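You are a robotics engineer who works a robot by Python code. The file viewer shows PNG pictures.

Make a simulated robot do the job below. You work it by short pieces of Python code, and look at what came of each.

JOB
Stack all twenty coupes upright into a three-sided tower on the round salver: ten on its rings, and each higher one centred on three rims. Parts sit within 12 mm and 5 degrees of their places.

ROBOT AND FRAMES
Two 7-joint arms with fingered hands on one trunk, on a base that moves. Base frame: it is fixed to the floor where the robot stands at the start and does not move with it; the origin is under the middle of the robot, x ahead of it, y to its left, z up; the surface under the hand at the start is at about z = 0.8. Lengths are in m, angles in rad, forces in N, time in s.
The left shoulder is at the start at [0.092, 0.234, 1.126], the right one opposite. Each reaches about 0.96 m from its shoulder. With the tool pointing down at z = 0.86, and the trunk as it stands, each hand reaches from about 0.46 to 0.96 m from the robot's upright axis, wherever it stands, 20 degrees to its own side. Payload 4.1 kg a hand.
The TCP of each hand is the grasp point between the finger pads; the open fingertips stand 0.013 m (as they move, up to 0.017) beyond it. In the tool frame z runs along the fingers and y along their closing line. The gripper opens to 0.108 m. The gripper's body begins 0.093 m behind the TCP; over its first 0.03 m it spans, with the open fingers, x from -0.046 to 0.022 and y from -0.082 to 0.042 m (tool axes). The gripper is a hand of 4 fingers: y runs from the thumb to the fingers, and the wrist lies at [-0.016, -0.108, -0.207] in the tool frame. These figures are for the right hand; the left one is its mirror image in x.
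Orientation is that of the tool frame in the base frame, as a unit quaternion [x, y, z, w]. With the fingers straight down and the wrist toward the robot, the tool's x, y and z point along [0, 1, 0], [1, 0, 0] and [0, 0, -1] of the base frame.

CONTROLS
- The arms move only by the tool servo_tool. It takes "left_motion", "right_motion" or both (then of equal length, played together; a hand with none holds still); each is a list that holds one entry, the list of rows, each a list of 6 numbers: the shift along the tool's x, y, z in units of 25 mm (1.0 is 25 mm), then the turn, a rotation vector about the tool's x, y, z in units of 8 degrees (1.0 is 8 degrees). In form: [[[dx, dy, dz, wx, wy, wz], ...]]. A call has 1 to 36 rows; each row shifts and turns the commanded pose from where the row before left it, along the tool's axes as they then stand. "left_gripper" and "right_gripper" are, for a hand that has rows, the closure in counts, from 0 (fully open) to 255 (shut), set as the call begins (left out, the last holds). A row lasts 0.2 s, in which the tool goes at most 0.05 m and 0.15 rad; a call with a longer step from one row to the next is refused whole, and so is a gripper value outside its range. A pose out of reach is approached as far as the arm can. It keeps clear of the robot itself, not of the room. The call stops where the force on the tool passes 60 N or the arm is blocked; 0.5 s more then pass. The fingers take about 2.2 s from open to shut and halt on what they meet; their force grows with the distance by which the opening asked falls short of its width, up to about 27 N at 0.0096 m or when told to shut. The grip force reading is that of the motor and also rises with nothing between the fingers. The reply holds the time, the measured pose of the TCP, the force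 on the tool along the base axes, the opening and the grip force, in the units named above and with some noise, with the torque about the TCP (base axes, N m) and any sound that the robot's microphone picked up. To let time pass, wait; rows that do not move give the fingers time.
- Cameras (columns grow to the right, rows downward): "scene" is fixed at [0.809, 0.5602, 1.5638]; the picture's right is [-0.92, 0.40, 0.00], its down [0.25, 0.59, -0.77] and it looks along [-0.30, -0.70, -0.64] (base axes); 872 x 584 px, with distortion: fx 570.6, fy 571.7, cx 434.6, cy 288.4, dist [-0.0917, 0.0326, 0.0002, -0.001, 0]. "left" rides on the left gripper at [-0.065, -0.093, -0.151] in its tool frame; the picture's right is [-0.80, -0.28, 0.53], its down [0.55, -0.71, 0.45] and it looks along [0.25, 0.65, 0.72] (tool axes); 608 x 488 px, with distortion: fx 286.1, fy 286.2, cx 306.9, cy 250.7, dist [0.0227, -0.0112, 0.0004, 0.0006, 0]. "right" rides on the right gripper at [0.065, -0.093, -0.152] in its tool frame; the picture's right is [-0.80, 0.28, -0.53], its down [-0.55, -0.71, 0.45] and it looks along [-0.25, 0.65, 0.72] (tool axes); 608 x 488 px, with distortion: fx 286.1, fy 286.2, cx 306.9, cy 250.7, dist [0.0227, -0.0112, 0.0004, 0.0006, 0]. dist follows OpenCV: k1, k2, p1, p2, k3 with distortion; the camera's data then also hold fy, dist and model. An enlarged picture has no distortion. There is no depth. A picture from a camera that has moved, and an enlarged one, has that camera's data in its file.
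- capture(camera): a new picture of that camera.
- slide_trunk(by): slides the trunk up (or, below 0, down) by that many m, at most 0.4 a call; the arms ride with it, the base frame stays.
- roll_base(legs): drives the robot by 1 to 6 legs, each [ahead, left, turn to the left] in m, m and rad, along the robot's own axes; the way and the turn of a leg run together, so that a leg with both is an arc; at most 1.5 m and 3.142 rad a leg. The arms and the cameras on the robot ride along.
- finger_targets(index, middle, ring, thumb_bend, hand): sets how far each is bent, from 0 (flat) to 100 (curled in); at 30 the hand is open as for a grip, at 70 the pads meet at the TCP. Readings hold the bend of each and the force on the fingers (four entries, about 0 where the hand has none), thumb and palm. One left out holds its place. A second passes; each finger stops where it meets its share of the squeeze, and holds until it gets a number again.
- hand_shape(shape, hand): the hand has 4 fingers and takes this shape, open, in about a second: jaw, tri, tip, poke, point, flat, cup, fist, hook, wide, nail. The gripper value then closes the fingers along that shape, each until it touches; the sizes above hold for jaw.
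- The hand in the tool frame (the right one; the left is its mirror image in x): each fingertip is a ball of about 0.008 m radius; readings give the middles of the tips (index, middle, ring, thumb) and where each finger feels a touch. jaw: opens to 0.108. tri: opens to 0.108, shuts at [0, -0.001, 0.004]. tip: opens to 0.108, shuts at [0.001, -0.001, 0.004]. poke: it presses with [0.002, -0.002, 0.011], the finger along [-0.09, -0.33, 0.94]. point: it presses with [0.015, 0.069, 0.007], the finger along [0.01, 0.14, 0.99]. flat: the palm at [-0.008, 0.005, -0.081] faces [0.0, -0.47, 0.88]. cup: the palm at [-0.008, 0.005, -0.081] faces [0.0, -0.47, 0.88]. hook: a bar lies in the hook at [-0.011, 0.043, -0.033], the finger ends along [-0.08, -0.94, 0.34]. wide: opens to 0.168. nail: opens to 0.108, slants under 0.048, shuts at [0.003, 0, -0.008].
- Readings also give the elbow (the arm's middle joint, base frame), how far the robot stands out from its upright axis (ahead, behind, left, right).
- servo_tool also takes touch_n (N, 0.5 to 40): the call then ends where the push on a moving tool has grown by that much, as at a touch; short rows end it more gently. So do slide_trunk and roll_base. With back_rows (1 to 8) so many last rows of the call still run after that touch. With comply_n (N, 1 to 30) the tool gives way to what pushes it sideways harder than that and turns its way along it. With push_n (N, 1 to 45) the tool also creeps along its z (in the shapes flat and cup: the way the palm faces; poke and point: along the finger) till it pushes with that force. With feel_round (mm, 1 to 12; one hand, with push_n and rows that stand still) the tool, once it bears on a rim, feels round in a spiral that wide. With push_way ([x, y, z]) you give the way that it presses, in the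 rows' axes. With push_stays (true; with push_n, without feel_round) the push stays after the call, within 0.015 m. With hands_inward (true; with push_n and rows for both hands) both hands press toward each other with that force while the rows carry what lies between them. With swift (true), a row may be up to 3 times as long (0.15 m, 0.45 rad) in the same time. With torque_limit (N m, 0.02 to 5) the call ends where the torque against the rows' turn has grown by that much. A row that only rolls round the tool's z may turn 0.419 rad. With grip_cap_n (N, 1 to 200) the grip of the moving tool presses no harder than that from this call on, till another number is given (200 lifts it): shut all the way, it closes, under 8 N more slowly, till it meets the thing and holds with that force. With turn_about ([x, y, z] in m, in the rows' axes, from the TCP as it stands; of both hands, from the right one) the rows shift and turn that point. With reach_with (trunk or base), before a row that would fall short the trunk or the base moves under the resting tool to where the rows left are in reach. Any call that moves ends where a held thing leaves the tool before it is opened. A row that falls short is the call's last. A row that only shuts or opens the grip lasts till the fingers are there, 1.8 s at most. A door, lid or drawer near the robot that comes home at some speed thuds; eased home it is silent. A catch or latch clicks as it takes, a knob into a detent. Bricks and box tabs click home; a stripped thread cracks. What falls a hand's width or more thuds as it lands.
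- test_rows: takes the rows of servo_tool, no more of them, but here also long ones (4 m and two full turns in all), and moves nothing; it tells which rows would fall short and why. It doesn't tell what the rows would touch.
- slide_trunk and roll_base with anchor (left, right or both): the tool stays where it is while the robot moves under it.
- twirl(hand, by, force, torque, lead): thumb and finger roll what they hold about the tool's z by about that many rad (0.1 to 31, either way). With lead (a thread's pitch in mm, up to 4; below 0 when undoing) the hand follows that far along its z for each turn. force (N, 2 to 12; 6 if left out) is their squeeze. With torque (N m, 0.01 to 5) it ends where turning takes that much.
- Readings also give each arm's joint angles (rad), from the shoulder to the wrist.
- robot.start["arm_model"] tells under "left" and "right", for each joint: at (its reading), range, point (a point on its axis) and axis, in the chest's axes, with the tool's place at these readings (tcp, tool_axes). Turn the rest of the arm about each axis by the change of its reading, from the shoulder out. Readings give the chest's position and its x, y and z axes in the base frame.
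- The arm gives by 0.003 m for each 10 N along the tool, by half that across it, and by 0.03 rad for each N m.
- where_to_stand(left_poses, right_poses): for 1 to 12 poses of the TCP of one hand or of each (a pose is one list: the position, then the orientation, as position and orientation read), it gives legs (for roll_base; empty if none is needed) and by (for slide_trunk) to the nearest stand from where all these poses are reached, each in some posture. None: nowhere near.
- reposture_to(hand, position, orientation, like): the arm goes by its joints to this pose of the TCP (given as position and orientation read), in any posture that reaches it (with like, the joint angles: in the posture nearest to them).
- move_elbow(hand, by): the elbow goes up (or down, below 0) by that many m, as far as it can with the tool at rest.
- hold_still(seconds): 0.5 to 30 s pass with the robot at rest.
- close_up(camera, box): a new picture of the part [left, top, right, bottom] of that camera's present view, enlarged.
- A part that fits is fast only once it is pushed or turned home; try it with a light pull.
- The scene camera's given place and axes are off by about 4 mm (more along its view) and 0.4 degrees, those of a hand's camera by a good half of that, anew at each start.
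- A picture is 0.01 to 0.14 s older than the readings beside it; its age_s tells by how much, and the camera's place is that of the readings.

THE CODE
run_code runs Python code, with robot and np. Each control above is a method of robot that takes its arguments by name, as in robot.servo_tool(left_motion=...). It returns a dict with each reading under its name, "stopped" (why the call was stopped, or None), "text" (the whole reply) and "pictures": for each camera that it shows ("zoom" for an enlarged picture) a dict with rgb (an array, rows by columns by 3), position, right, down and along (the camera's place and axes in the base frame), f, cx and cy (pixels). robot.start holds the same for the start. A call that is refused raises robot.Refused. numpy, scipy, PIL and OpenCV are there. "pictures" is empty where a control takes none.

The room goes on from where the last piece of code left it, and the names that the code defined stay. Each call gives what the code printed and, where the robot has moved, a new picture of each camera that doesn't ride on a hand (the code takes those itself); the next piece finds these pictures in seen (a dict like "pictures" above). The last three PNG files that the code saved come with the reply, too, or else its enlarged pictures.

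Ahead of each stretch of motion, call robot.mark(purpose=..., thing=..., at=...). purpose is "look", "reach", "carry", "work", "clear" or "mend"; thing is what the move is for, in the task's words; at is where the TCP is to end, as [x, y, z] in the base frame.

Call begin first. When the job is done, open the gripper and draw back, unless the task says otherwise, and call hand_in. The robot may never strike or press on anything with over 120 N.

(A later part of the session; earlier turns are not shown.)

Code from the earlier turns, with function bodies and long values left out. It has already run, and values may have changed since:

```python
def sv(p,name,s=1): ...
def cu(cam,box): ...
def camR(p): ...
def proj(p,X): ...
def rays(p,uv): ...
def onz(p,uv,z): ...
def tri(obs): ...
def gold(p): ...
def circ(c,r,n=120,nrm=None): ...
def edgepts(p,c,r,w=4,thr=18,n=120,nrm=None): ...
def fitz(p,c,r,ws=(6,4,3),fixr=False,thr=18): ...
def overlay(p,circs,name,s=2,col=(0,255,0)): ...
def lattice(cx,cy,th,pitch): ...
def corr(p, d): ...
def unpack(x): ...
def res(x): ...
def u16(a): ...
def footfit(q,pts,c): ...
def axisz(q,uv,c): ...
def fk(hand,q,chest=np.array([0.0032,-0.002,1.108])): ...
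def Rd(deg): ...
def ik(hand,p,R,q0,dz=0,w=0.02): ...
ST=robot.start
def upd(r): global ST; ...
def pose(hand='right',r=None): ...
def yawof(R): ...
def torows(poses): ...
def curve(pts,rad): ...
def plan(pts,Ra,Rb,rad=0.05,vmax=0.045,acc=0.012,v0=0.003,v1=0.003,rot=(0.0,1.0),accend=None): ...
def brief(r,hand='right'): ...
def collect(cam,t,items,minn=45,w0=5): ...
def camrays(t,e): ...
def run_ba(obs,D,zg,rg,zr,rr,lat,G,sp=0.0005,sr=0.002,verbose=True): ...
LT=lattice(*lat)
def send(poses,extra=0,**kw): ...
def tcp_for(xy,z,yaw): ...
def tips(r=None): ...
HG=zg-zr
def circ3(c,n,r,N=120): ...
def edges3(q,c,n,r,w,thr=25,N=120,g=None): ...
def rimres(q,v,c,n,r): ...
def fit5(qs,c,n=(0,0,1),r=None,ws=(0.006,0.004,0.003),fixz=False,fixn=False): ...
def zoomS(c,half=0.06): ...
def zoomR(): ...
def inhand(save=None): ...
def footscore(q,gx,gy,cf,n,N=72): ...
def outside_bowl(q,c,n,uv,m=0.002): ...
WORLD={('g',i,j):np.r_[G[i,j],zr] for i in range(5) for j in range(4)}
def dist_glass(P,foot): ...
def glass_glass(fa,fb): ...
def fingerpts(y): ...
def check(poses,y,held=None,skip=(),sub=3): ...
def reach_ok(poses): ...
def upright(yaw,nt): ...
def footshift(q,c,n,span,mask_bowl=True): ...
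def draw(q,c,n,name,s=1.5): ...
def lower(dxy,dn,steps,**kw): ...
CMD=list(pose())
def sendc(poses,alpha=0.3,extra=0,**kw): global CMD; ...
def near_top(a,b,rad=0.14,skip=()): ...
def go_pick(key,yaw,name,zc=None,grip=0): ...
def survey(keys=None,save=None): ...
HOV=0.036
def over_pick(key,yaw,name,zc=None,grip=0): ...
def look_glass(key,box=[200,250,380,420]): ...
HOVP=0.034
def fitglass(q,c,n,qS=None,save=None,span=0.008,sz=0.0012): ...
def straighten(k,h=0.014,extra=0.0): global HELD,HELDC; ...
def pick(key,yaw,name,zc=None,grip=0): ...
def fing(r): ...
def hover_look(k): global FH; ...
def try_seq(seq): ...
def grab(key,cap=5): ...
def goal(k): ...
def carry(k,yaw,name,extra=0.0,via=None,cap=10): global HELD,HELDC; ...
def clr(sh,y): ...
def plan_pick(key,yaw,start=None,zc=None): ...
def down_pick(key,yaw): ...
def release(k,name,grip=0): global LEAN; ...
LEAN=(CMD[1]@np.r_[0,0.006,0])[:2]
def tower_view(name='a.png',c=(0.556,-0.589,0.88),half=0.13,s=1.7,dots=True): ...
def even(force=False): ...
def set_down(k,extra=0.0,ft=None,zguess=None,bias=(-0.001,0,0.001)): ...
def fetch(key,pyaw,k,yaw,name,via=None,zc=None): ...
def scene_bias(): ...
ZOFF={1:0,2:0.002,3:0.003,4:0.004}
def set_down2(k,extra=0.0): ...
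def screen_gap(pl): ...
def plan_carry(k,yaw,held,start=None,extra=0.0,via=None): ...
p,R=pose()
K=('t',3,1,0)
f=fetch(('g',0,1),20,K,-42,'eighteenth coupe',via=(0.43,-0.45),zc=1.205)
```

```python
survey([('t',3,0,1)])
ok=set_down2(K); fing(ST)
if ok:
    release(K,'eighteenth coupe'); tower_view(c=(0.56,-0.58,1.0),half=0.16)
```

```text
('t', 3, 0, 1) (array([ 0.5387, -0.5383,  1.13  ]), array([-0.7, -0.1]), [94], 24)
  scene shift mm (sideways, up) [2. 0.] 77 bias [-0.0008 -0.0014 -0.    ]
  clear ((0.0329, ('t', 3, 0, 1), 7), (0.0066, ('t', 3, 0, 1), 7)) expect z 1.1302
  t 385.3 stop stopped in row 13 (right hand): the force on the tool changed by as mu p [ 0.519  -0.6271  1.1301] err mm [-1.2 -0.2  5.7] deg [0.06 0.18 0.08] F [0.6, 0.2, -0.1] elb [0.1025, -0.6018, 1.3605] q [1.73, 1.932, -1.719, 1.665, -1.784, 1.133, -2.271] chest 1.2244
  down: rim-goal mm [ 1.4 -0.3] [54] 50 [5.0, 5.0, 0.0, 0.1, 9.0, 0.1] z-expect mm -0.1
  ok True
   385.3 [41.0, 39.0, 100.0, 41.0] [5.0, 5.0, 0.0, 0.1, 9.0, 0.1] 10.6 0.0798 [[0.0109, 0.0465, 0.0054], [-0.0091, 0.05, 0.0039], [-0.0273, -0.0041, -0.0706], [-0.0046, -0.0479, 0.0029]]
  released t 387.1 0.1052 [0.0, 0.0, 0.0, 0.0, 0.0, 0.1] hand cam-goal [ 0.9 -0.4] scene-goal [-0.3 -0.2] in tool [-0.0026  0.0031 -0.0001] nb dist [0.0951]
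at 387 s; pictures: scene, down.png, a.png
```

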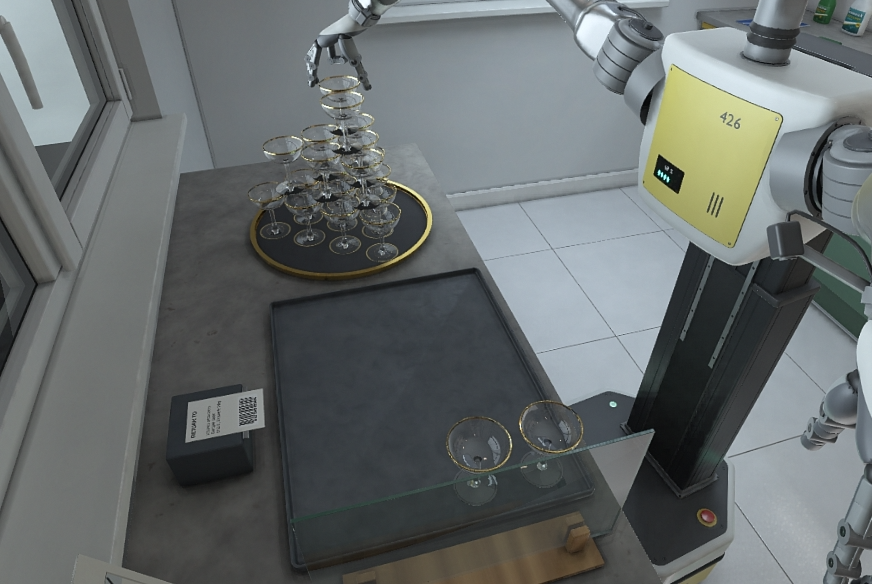

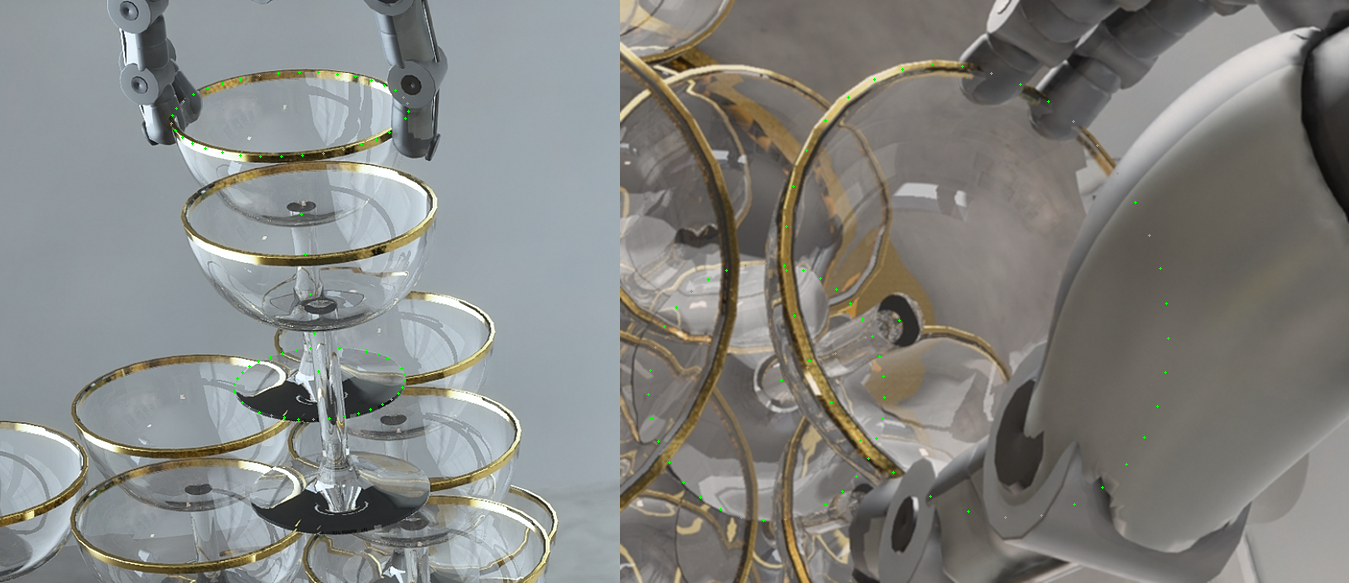

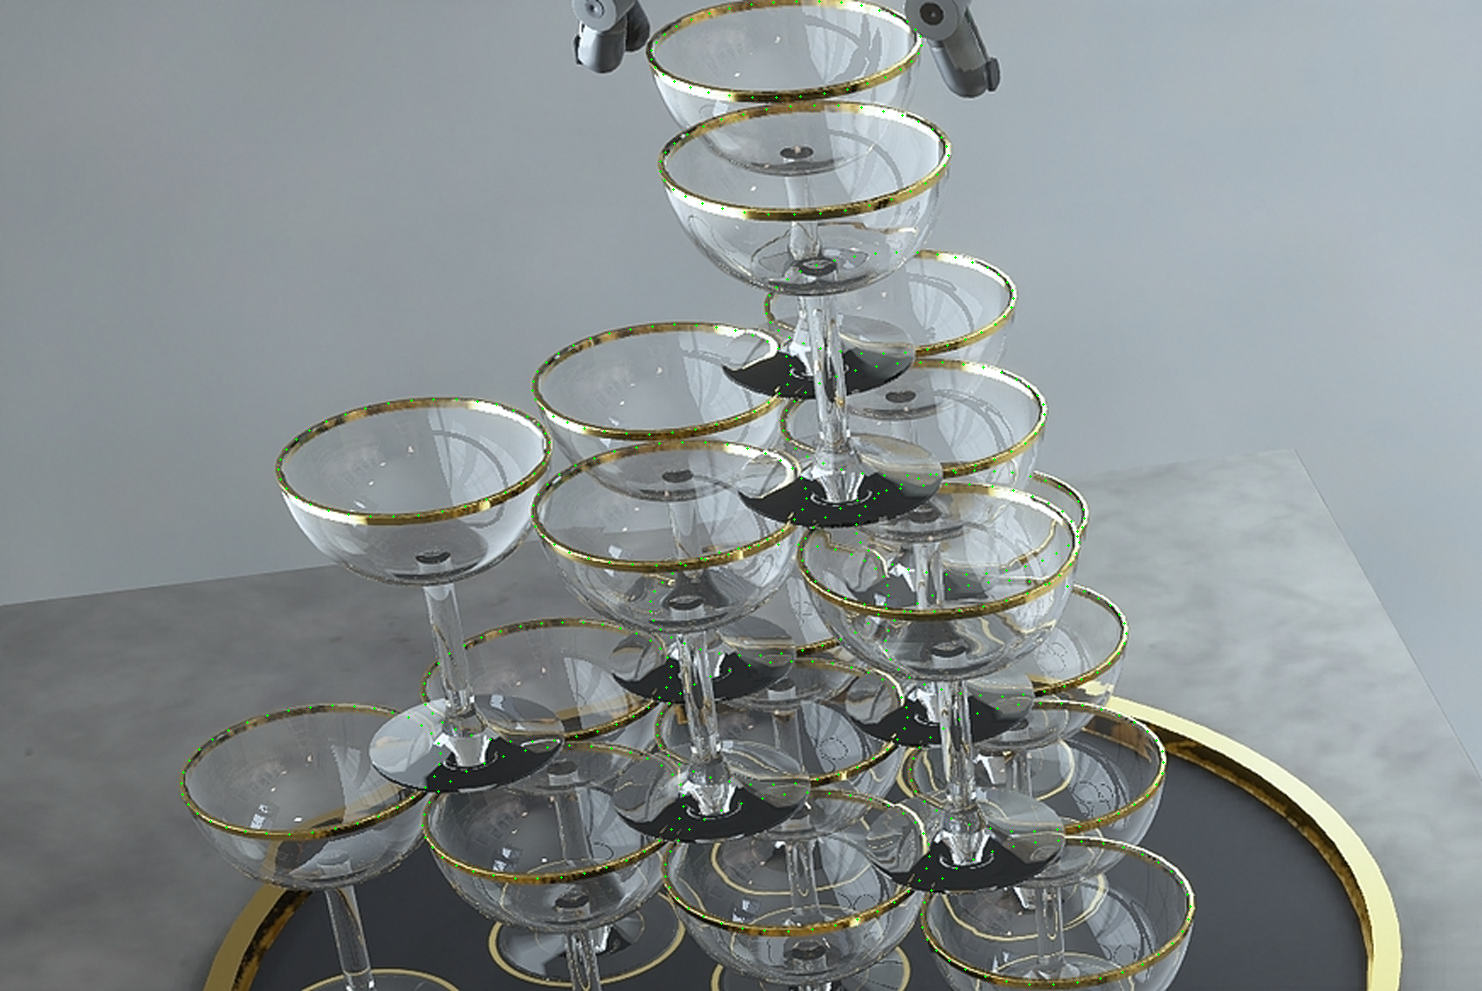

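```python
ZGRIP=0.9125
K=('t',3,0,0); f=fetch(('g',0,2),20,K,-93,'nineteenth coupe',via=(0.70,-0.45),zc=1.21); fing(ST)
```

```text
pick ('g', 0, 2) rows 29 transit (0.0305, ('t', 3, 0, 1), 3)
  t 393.8 stop  p [0.5739 0.169  0.9497] err mm [1.5 0.6 1.2] deg [-0.06  0.32  0.04] F [0.6, 0.0, -0.6] elb [0.4714, -0.1948, 1.2868] q [1.695, 0.314, -1.567, 1.51, -2.091, 1.087, -1.735] chest 1.2268
  seen vs map mm [ 1.2  1.9 -0.3] [64] 64
  t 395.8 stop  p [0.574  0.1699 0.9134] err mm [1.  0.6 0.9] deg [ 0.22 -0.29 -0.05] F [0.3, 0.5, 0.2] elb [0.4732, -0.1863, 1.2628] q [1.648, 0.281, -1.604, 1.492, -2.164, 1.061, -1.693] chest 1.2268
  glass in tool [-0.0031 -0.004  -0.0004] tilt [-0.32 -0.08] vs map [-1.   1.5 -0.4] 1.52 59 clear (0.0083, ('g', 0, 3), 6) 0.1052
   397.3 [39.0, 38.0, 96.0, 39.0] [1.6, 2.1, 0.0, 0.1, 3.8, 0.1] 5.0 0.086 [[0.0093, 0.0488, 0.0056], [-0.0088, 0.0502, 0.0039], [-0.0272, -0.0075, -0.0609], [-0.0049, -0.0487, 0.0036]]
  held [-0.0022  0.0022  0.1046] tilt [-0.24 -0.  ]
carry ('t', 3, 0, 0) rows 29 ((0.0554, ('g', 0, 3), 0), (0.0382, ('t', 3, 0, 1), 22), np.float64(1.19), np.float64(0.062))
  t 404.8 stop  p [ 0.6133 -0.6002  1.1647] err mm [-0.   0.6 -0.7] deg [-0.11  0.12 -0.32] F [0.3, 0.4, -0.8] elb [0.2723, -0.5411, 1.3858] q [1.799, 1.45, -1.738, 1.227, -1.845, 1.695, -1.482] chest 1.2265
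  hover: rim in tool [-0.0002  0.003  -0.    ] foot in tool [0.0009 0.0021 0.1051] tilt [-0.5  -0.34] [-0.24  0.24] score 1.33 0.00015 foot-goal mm [ 5.8 -0.4 34.7] [4.2, 4.8, 0.1, 0.0, 8.6, 0.1]
   404.8 [40.0, 39.0, 100.0, 40.0] [4.2, 4.8, 0.1, 0.0, 8.6, 0.1] 10.5 0.0825 [[0.0101, 0.0485, 0.0046], [-0.0087, 0.049, 0.0039], [-0.0265, -0.0049, -0.0712], [-0.0049, -0.0487, 0.0036]]
at 405 s; pictures: scene, hover.png
```

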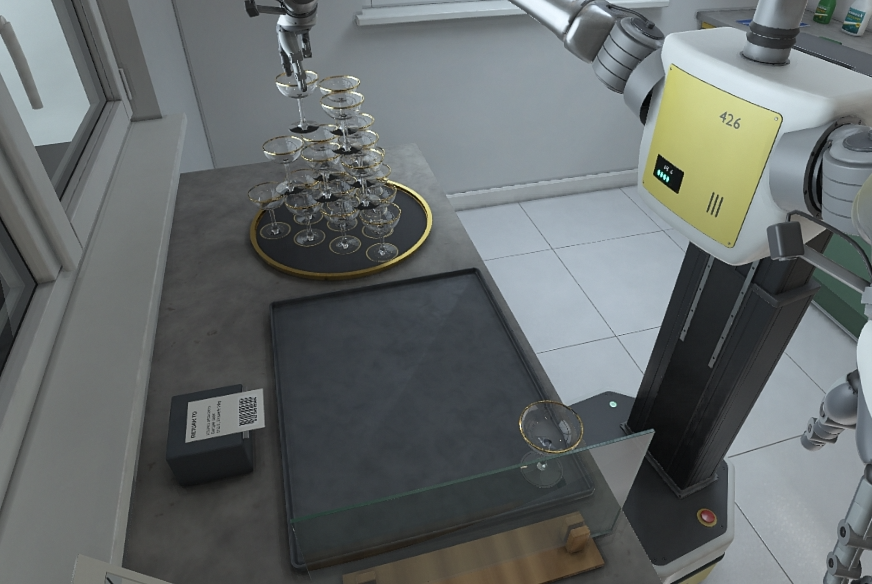

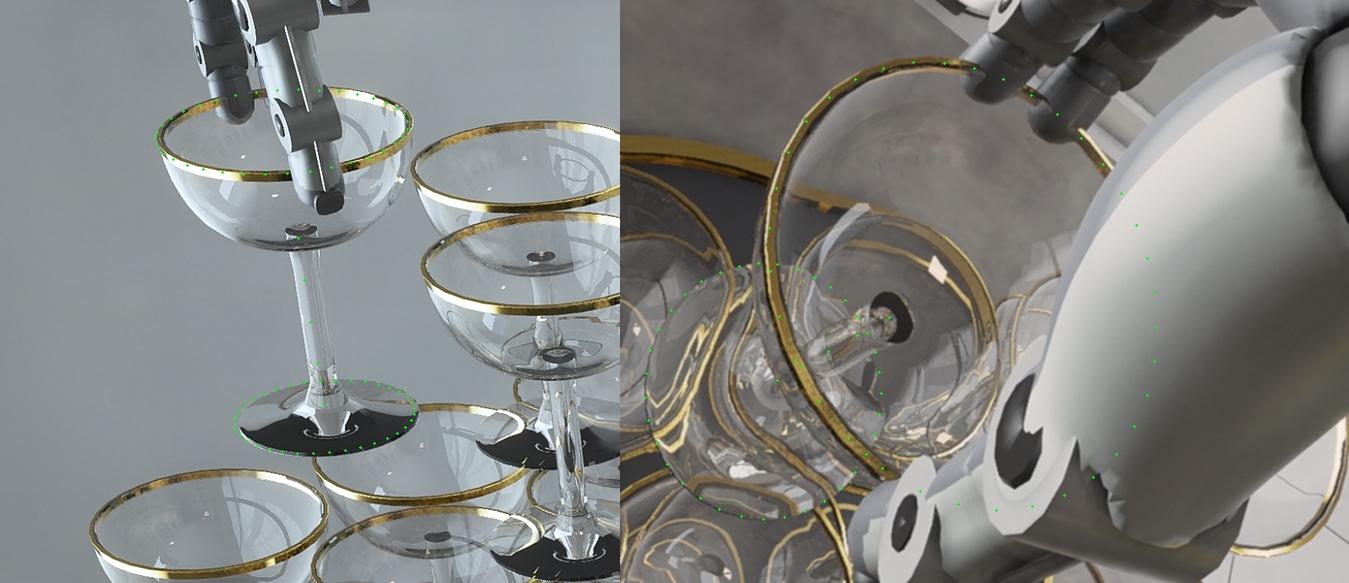

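```python
ok=set_down2(K)
if ok:
    release(K,'nineteenth coupe')
    pl,tgt,mid=plan_pick(('g',0,3),10,zc=1.21); sg=screen_gap(pl+[(tgt-[0,0,HOV],Rd(10))]); print(sg,mid); assert sg>0.04
    K=('t',4,0,0); print(goal(K)[0]); f=fetch(('g',0,3),10,K,-45,'twentieth coupe',via=(0.53,-0.36),zc=1.21); fing(ST)
```

```text
scene shift mm (sideways, up) [ 2.  -0.3] 83 bias [-0.0016 -0.0002  0.0002]
  clear ((0.0156, ('t', 3, 0, 1), 6), (0.0057, ('t', 3, 1, 0), 7)) expect z 1.1303
  t 407.8 stop stopped in row 13 (right hand): the force on the tool changed by as mu p [ 0.6079 -0.599   1.1301] err mm [-1.8  0.6  5.6] deg [-0.19 -0.03 -0.11] F [0.1, 0.1, -0.6] elb [0.2713, -0.5457, 1.3762] q [1.745, 1.459, -1.745, 1.279, -1.85, 1.653, -1.422] chest 1.2265
  down: rim-goal mm [0.3 0.6] [56] 51 [4.3, 4.8, 0.0, 0.0, 8.3, 0.0] z-expect mm -0.2
  ok True
  released t 409.3 0.1062 [0.0, 0.0, 0.0, 0.0, 0.0, 0.0] hand cam-goal [0.6 0.6] scene-goal [-1.6  1.1] in tool [ 0.001   0.0025 -0.0005] nb dist [0.0929, 0.0937]
0.059 (0.0306, ('t', 3, 0, 1), 3)
[ 0.5552 -0.5901  1.1327]
pick ('g', 0, 3) rows 29 transit (0.0306, ('t', 3, 0, 1), 3)
  t 416.2 stop  p [0.4692 0.1829 0.9473] err mm [ 0.9  0.1 -1.2] deg [-0.16 -0.01 -0.02] F [-0.7, -0.3, 0.3] elb [0.4595, -0.1386, 1.3001] q [1.78, 0.183, -1.576, 1.716, -2.114, 1.353, -1.281] chest 1.2266
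  seen vs map mm [ 0.9  1.7 -1.1] [76] 61
  t 418.2 stop  p [0.4682 0.1842 0.9114] err mm [-0.6  0.5 -1.1] deg [-0.24 -0.1  -0.02] F [-0.5, -0.1, 0.2] elb [0.4585, -0.1311, 1.2793] q [1.733, 0.147, -1.623, 1.686, -2.169, 1.33, -1.255] chest 1.2266
  glass in tool [-0.0049 -0.0025 -0.0026] tilt [-0.14 -0.11] vs map [-0.9  0.4 -0.1] 1.96 60 clear (9, None) 0.106
   419.9 [41.0, 40.0, 96.0, 39.0] [2.5, 1.6, 0.0, 0.0, 4.1, 0.0] 5.1 0.0806 [[0.0101, 0.0477, 0.0044], [-0.0095, 0.0486, 0.0043], [-0.0275, -0.0084, -0.0613], [-0.0058, -0.0495, 0.0035]]
  held [-0.0053  0.0002  0.1019] tilt [0.38 0.51]
carry ('t', 4, 0, 0) rows 29 ((0.1495, ('t', 3, 0, 0), 21), (0.0606, ('t', 3, 0, 0), 21), np.float64(1.296), np.float64(0.057))
  t 426.9 stop  p [ 0.5582 -0.5887  1.2703] err mm [-0.6 -2.5 -0.3] deg [0.11 0.04 0.28] F [0.6, -0.4, -1.9] elb [0.1546, -0.5861, 1.383] q [1.859, 1.777, -1.487, 1.475, -1.747, 1.492, -2.316] chest 1.2249
  hover: rim in tool [-0.0025 -0.0002 -0.0018] foot in tool [-0.0004 -0.0018  0.1033] tilt [-0.14 -1.54] [ 0.07 -0.46] score 1.29 9e-05 foot-goal mm [ 1.4  2.6 34.3] [4.7, 4.6, 0.0, 0.1, 9.3, 0.0]
   426.9 [42.0, 41.0, 100.0, 40.0] [4.7, 4.6, 0.0, 0.1, 9.3, 0.0] 10.2 0.0792 [[0.0094, 0.0452, 0.0036], [-0.0087, 0.0472, 0.0041], [-0.0271, -0.0045, -0.0707], [-0.0052, -0.0482, 0.0029]]
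at 427 s; pictures: scene, down.png, hover.png
```

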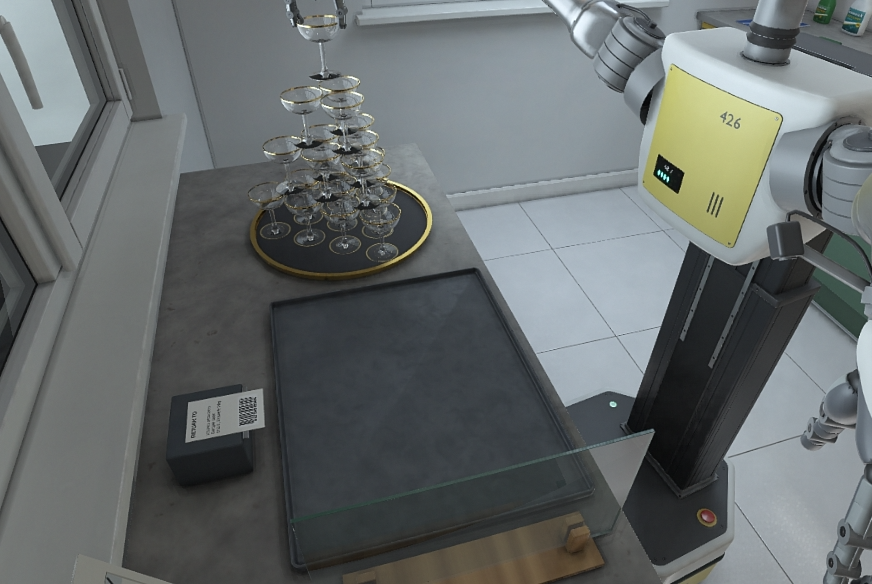

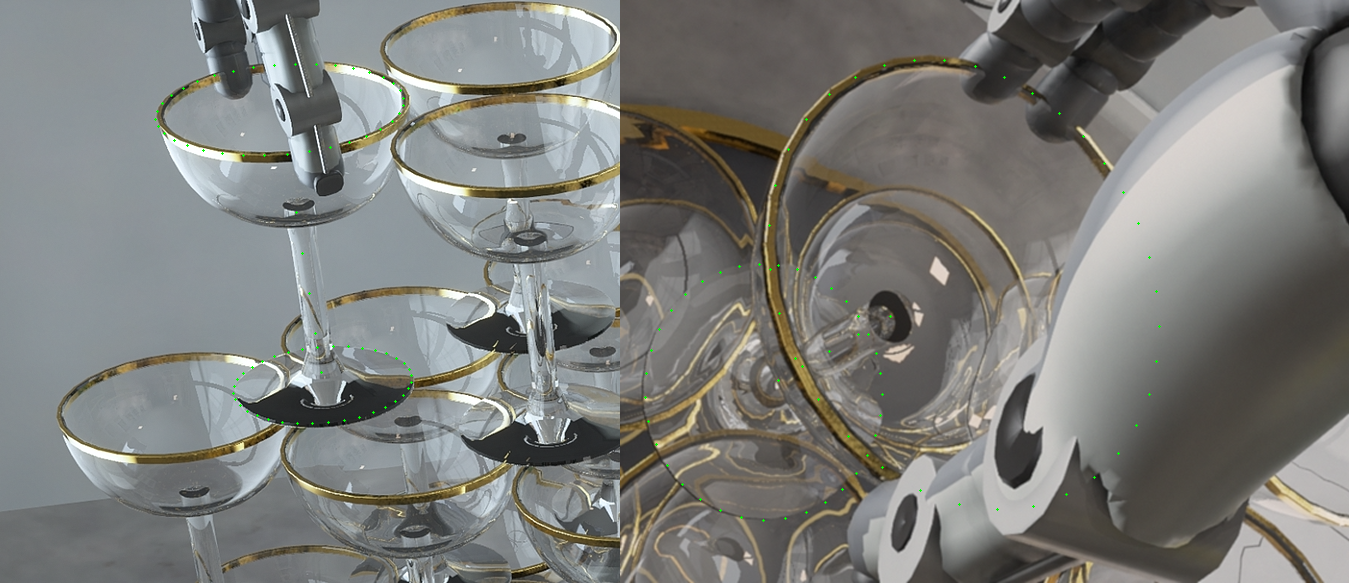

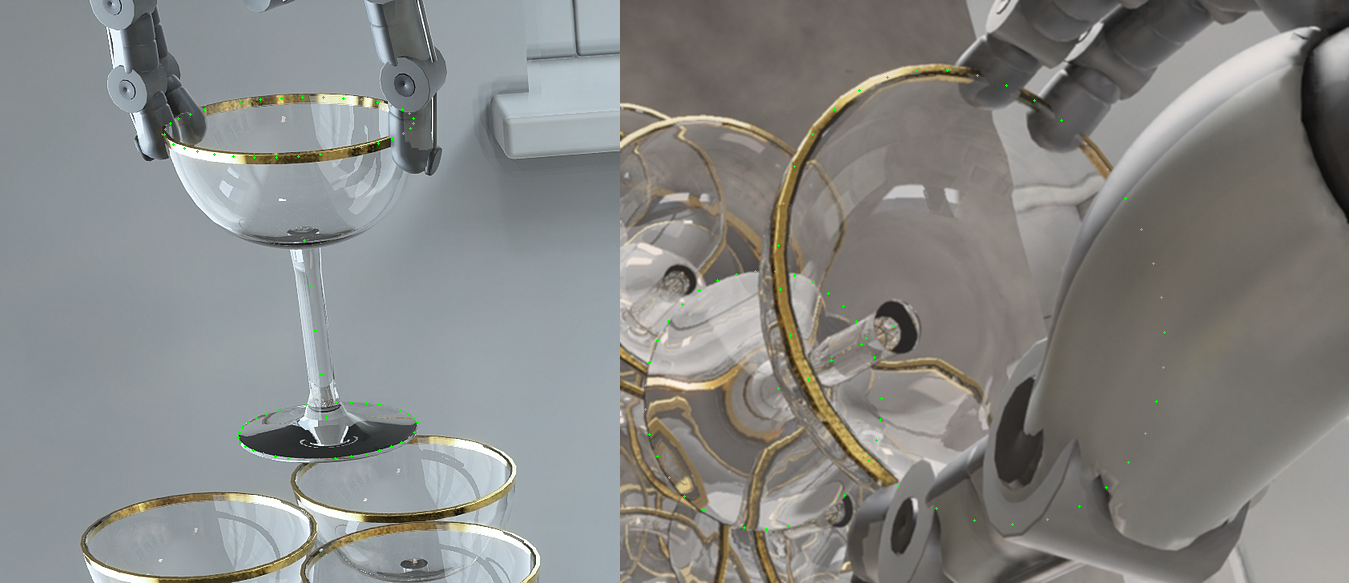

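```python
ok=set_down2(K); fing(ST)
p,R=pose(); f=fitglass(zoomR(),p+R@FH['ct'],[0,0,1],span=0.005); print(f)
```

```text
scene shift mm (sideways, up) [ 1.2 -0.2] 73 bias [-0.0005 -0.0008  0.0001]
  clear ((9, None), (9, None)) expect z 1.2363
  t 429.9 stop stopped in row 12 (right hand): the force on the tool changed by as mu p [ 0.5583 -0.5893  1.2367] err mm [ 0.3 -0.   6.2] deg [ 0.01 -0.13 -0.27] F [-0.2, 0.8, 0.3] elb [0.1499, -0.589, 1.3805] q [1.801, 1.794, -1.506, 1.539, -1.773, 1.431, -2.258] chest 1.2248
  down: rim-goal mm [ 2.6 -2. ] [55] 45 [5.0, 4.3, 0.0, 0.0, 8.8, 0.1] z-expect mm 0.4
  ok True
   429.9 [42.0, 41.0, 100.0, 41.0] [5.0, 4.3, 0.0, 0.0, 8.8, 0.1] 10.5 0.0775 [[0.0094, 0.0452, 0.0036], [-0.0091, 0.0466, 0.0047], [-0.0271, -0.0045, -0.0707], [-0.0052, -0.0482, 0.0029]]
{'c': array([ 0.5576, -0.5919,  1.2383]), 'n': array([-0.0022, -0.0125,  0.9999]), 'foot': array([ 0.5579, -0.5906,  1.1332]), 'score': 1.31, 'nR': 55, 'rimmed': 0.00015, 'tilt': array([-0.12, -0.72]), 'tilt_rim': array([-0.48,  0.02])}
at 430 s; pictures: scene, down.png
```

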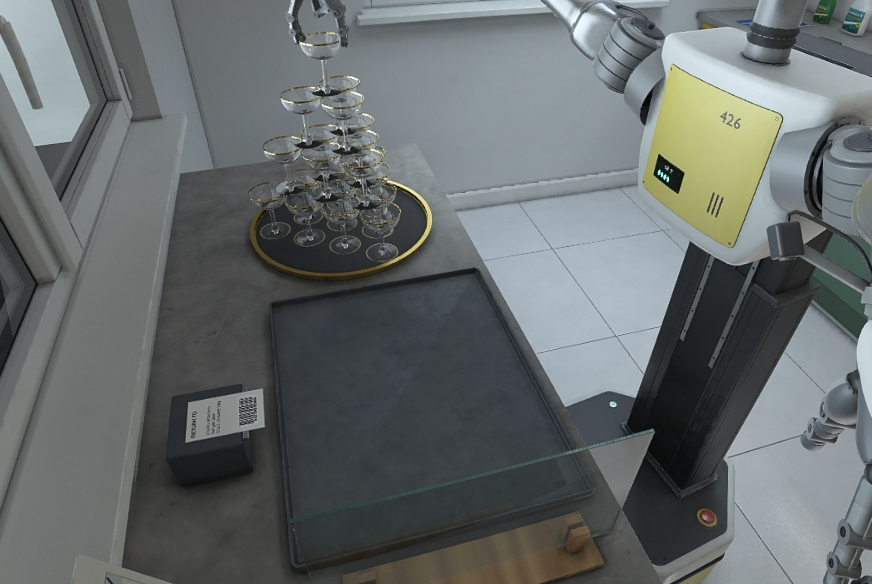

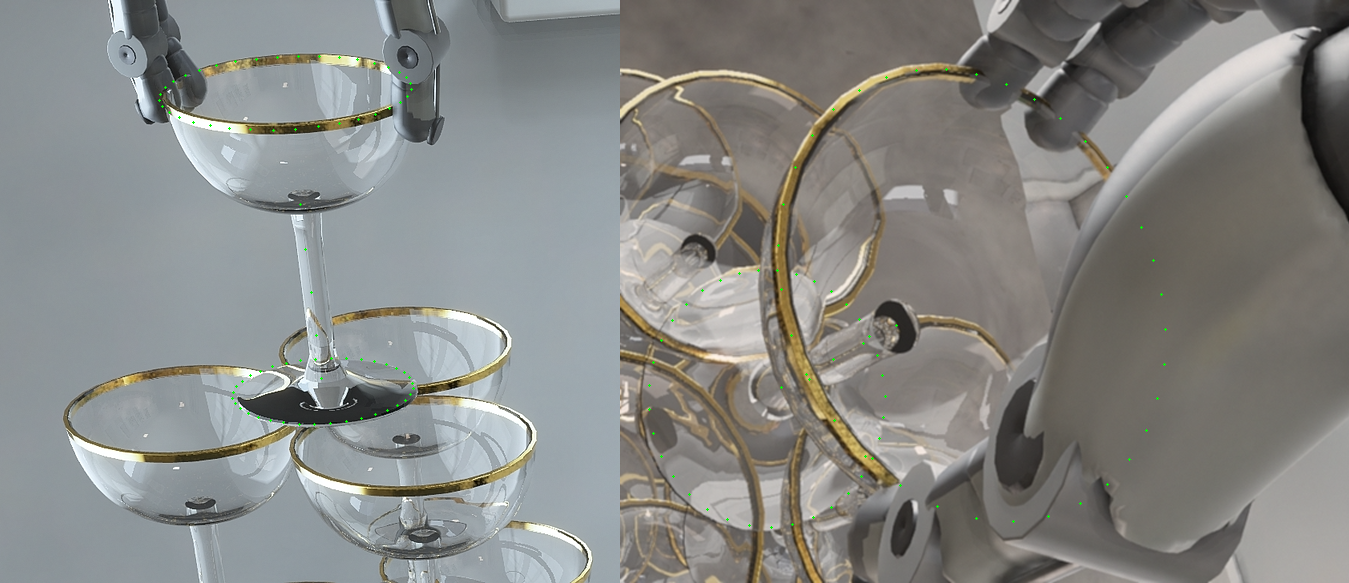

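```python
release(K,'twentieth coupe')
p,R=CMD; end=np.array([0.54,-0.30,1.30])
pl=plan([p,np.r_[p[:2]+LEAN,1.315],end],R,Rd(-45),rad=[(0.045,0.08)],acc=0.008,accend=0.006,vmax=0.04,rot=(0.15,1))
hs=[k for k,(pp,_) in enumerate(pl) if np.linalg.norm(pp[:2]-p[:2])>0.012]
c=check(pl[hs[0]:],0.062); print(len(pl),c); assert c[0][0]>0.028 and reach_ok(pl)
robot.mark(purpose='clear',thing='finished tower',at=end.tolist())
r=sendc(pl)
for k in sorted(k for k in WORLD if k[0]=='t'):
    L=k[1]; ideal=np.mean([LT[k[2]+a,k[3]+b] for a,b in ((0,0),(L-1,0),(0,L-1))],0)
    c=WORLD[k]+[0,0,HG]; f=fit5([zoomS(c)],c,fixz=True,ws=(0.004,0.003,0.0025))
    print(k,'recorded vs ideal mm',round(float(np.linalg.norm(WORLD[k][:2]-ideal))*1000,1),'now vs recorded',None if f is None else (((f['c']-c)[:2]*1000).round(1),f['tilt'],f['N']))
tower_view('a.png',c=(0.56,-0.58,1.02),half=0.24,s=1.9); tower_view('b.png',c=(0.56,-0.56,0.89),half=0.15,dots=False)
sv(robot.capture(camera='right')['pictures']['right'],'c.png',1.6)
```

```text
released t 431.4 0.1044 [0.0, 0.0, 0.0, 0.0, 0.0, 0.0] hand cam-goal [ 2.3 -0.7] scene-goal [ 1.7 -0.4] in tool [-0.0016  0.0006 -0.0016] nb dist []
17 ((0.0541, ('t', 4, 0, 0), 0), (9, None))
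  t 435.6 stop  p [ 0.5399 -0.3004  1.3   ] err mm [-0.1 -0.4  0. ] deg [-0.    0.    0.13] F [0.3, -0.2, 0.3] elb [0.2757, -0.5104, 1.4414] q [2.019, 1.382, -1.377, 1.813, -1.656, 1.869, -1.623] chest 1.2253
('t', 1, 0, 0) recorded vs ideal mm 0.2 now vs recorded (array([-0.1,  1.2]), array([-0.39, -1.02]), [74])
('t', 1, 0, 1) recorded vs ideal mm 1.8 now vs recorded (array([-0.3,  1. ]), array([ 0.12, -0.9 ]), [66])
('t', 1, 0, 2) recorded vs ideal mm 0.5 now vs recorded (array([0.4, 0.3]), array([-1.63,  0.38]), [70])
('t', 1, 0, 3) recorded vs ideal mm 2.1 now vs recorded (array([-0.4,  0.3]), array([-1.18, -0.37]), [79])
('t', 1, 1, 0) recorded vs ideal mm 1.2 now vs recorded (array([-0.7, -2. ]), array([-2.14, -1.86]), [57])
('t', 1, 1, 1) recorded vs ideal mm 1.6 now vs recorded (array([0.2, 1.2]), array([-1.35, -0.74]), [41])
('t', 1, 1, 2) recorded vs ideal mm 5.1 now vs recorded (array([0.5, 0.8]), array([-1.24, -0.03]), [41])
('t', 1, 2, 0) recorded vs ideal mm 2.8 now vs recorded (array([-5.3, -1. ]), array([-3.63, -0.25]), [17])
('t', 1, 2, 1) recorded vs ideal mm 4.9 now vs recorded (array([ 0.3, -0.6]), array([-1.62, -0.77]), [34])
('t', 1, 3, 0) recorded vs ideal mm 3.3 now vs recorded (array([-1.8, -4.6]), array([-3.57, -1.08]), [22])
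('t', 2, 0, 0) recorded vs ideal mm 4.0 now vs recorded (array([-1.2,  2.7]), array([ 0.26, -0.46]), [81])
('t', 2, 0, 1) recorded vs ideal mm 0.4 now vs recorded (array([-0.6,  0.2]), array([-0.  ,  0.89]), [59])
('t', 2, 0, 2) recorded vs ideal mm 3.1 now vs recorded (array([1.3, 1.6]), array([-0.83, -0.53]), [73])
('t', 2, 1, 0) recorded vs ideal mm 3.2 now vs recorded (array([-0.9,  2. ]), array([ 0.17, -0.37]), [49])
('t', 2, 1, 1) recorded vs ideal mm 3.4 now vs recorded (array([0.1, 0.3]), array([-1.09, -0.21]), [49])
('t', 2, 2, 0) recorded vs ideal mm 5.7 now vs recorded (array([-0.6, -0.8]), array([-0.42,  0.61]), [43])
('t', 3, 0, 0) recorded vs ideal mm 1.9 now vs recorded (array([-2.2,  0. ]), array([-0.21, -0.66]), [73])
('t', 3, 0, 1) recorded vs ideal mm 1.5 now vs recorded (array([-0.5, -1.8]), array([-1.01, -0.08]), [64])
('t', 3, 1, 0) recorded vs ideal mm 3.9 now vs recorded (array([0.4, 0.1]), array([ 0.97, -0.18]), [59])
('t', 4, 0, 0) recorded vs ideal mm 1.6 now vs recorded (array([-3.4, -1.4]), array([-0.25, -0.7 ]), [65])
at 436 s; pictures: scene, a.png, b.png, c.png
```

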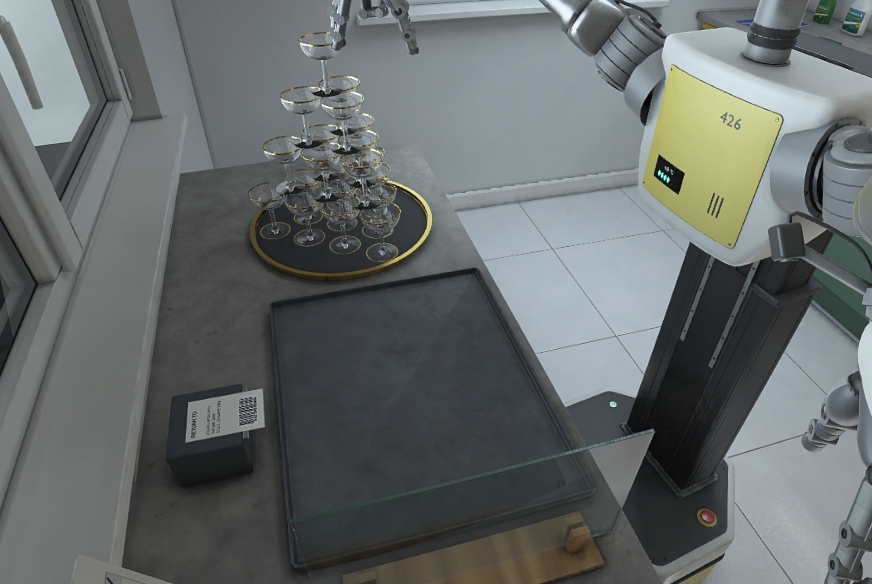

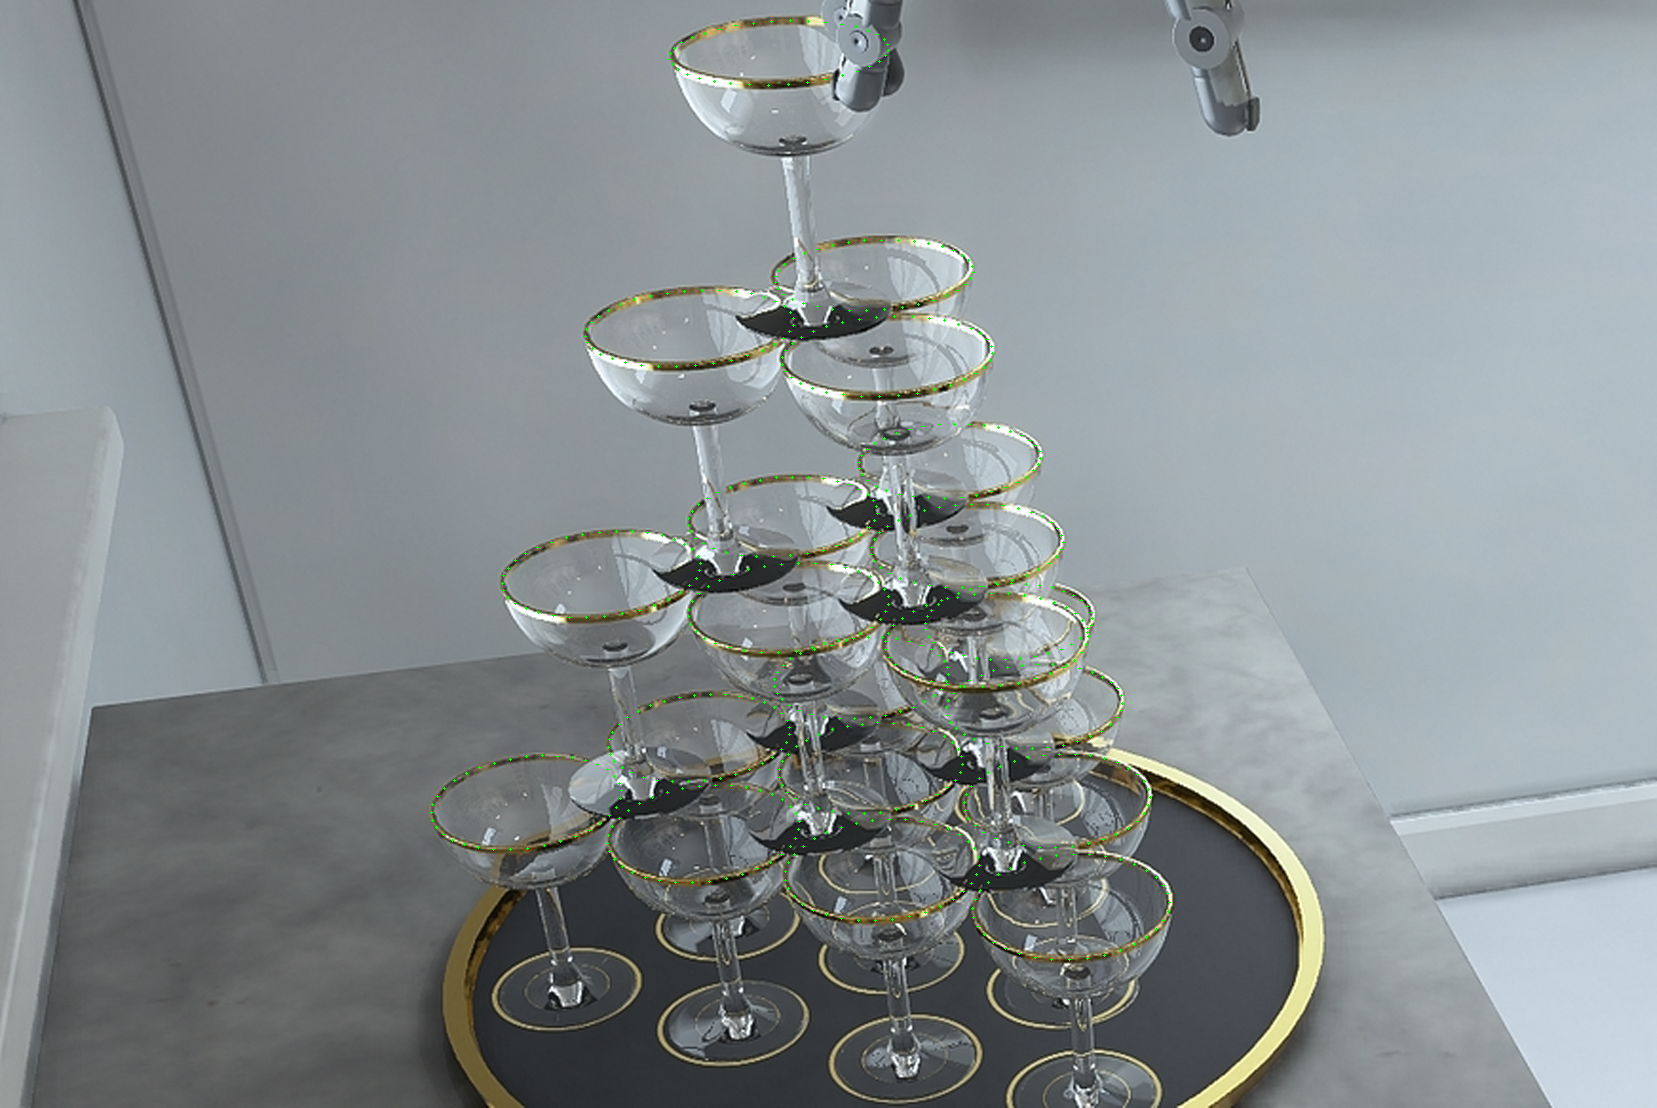

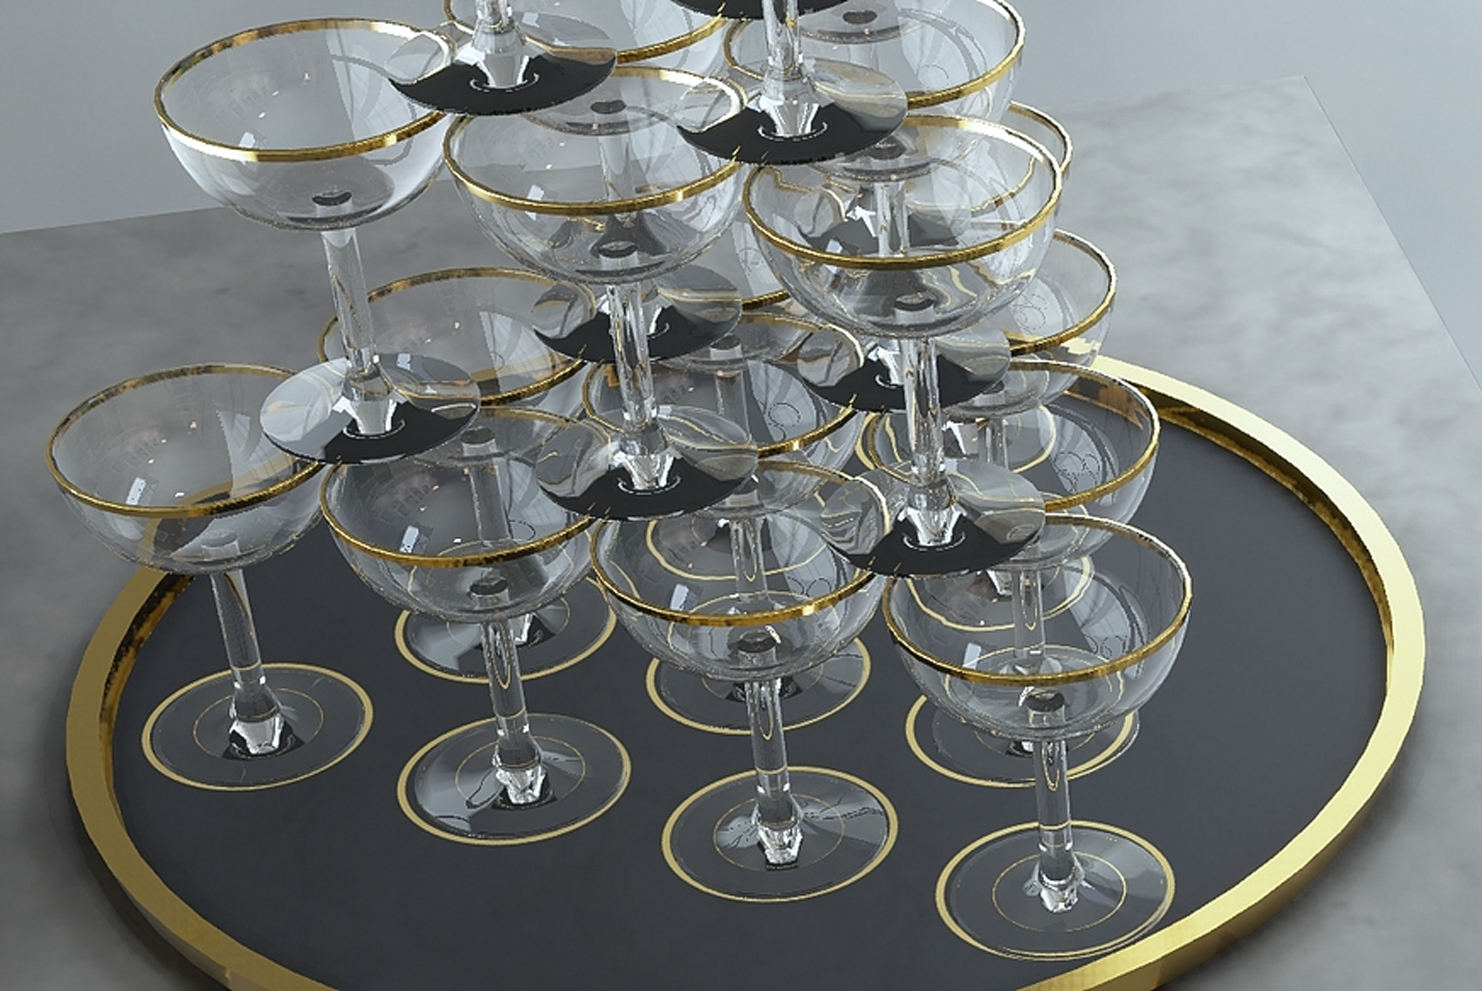

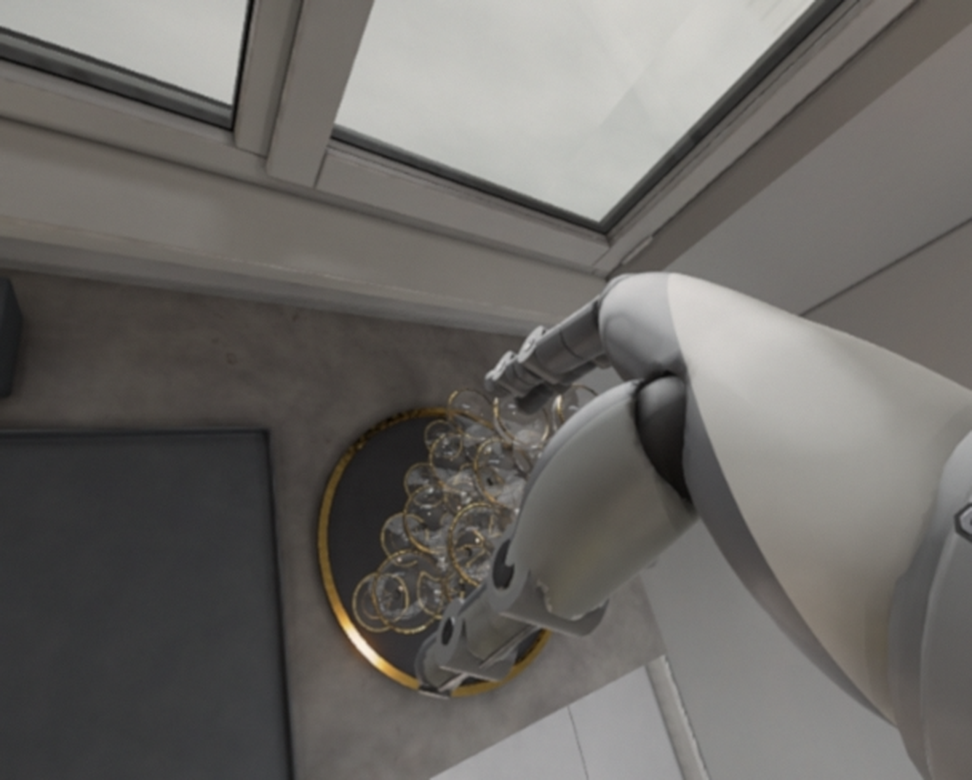

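Request:
hand_in()

```text
Handed in.
```

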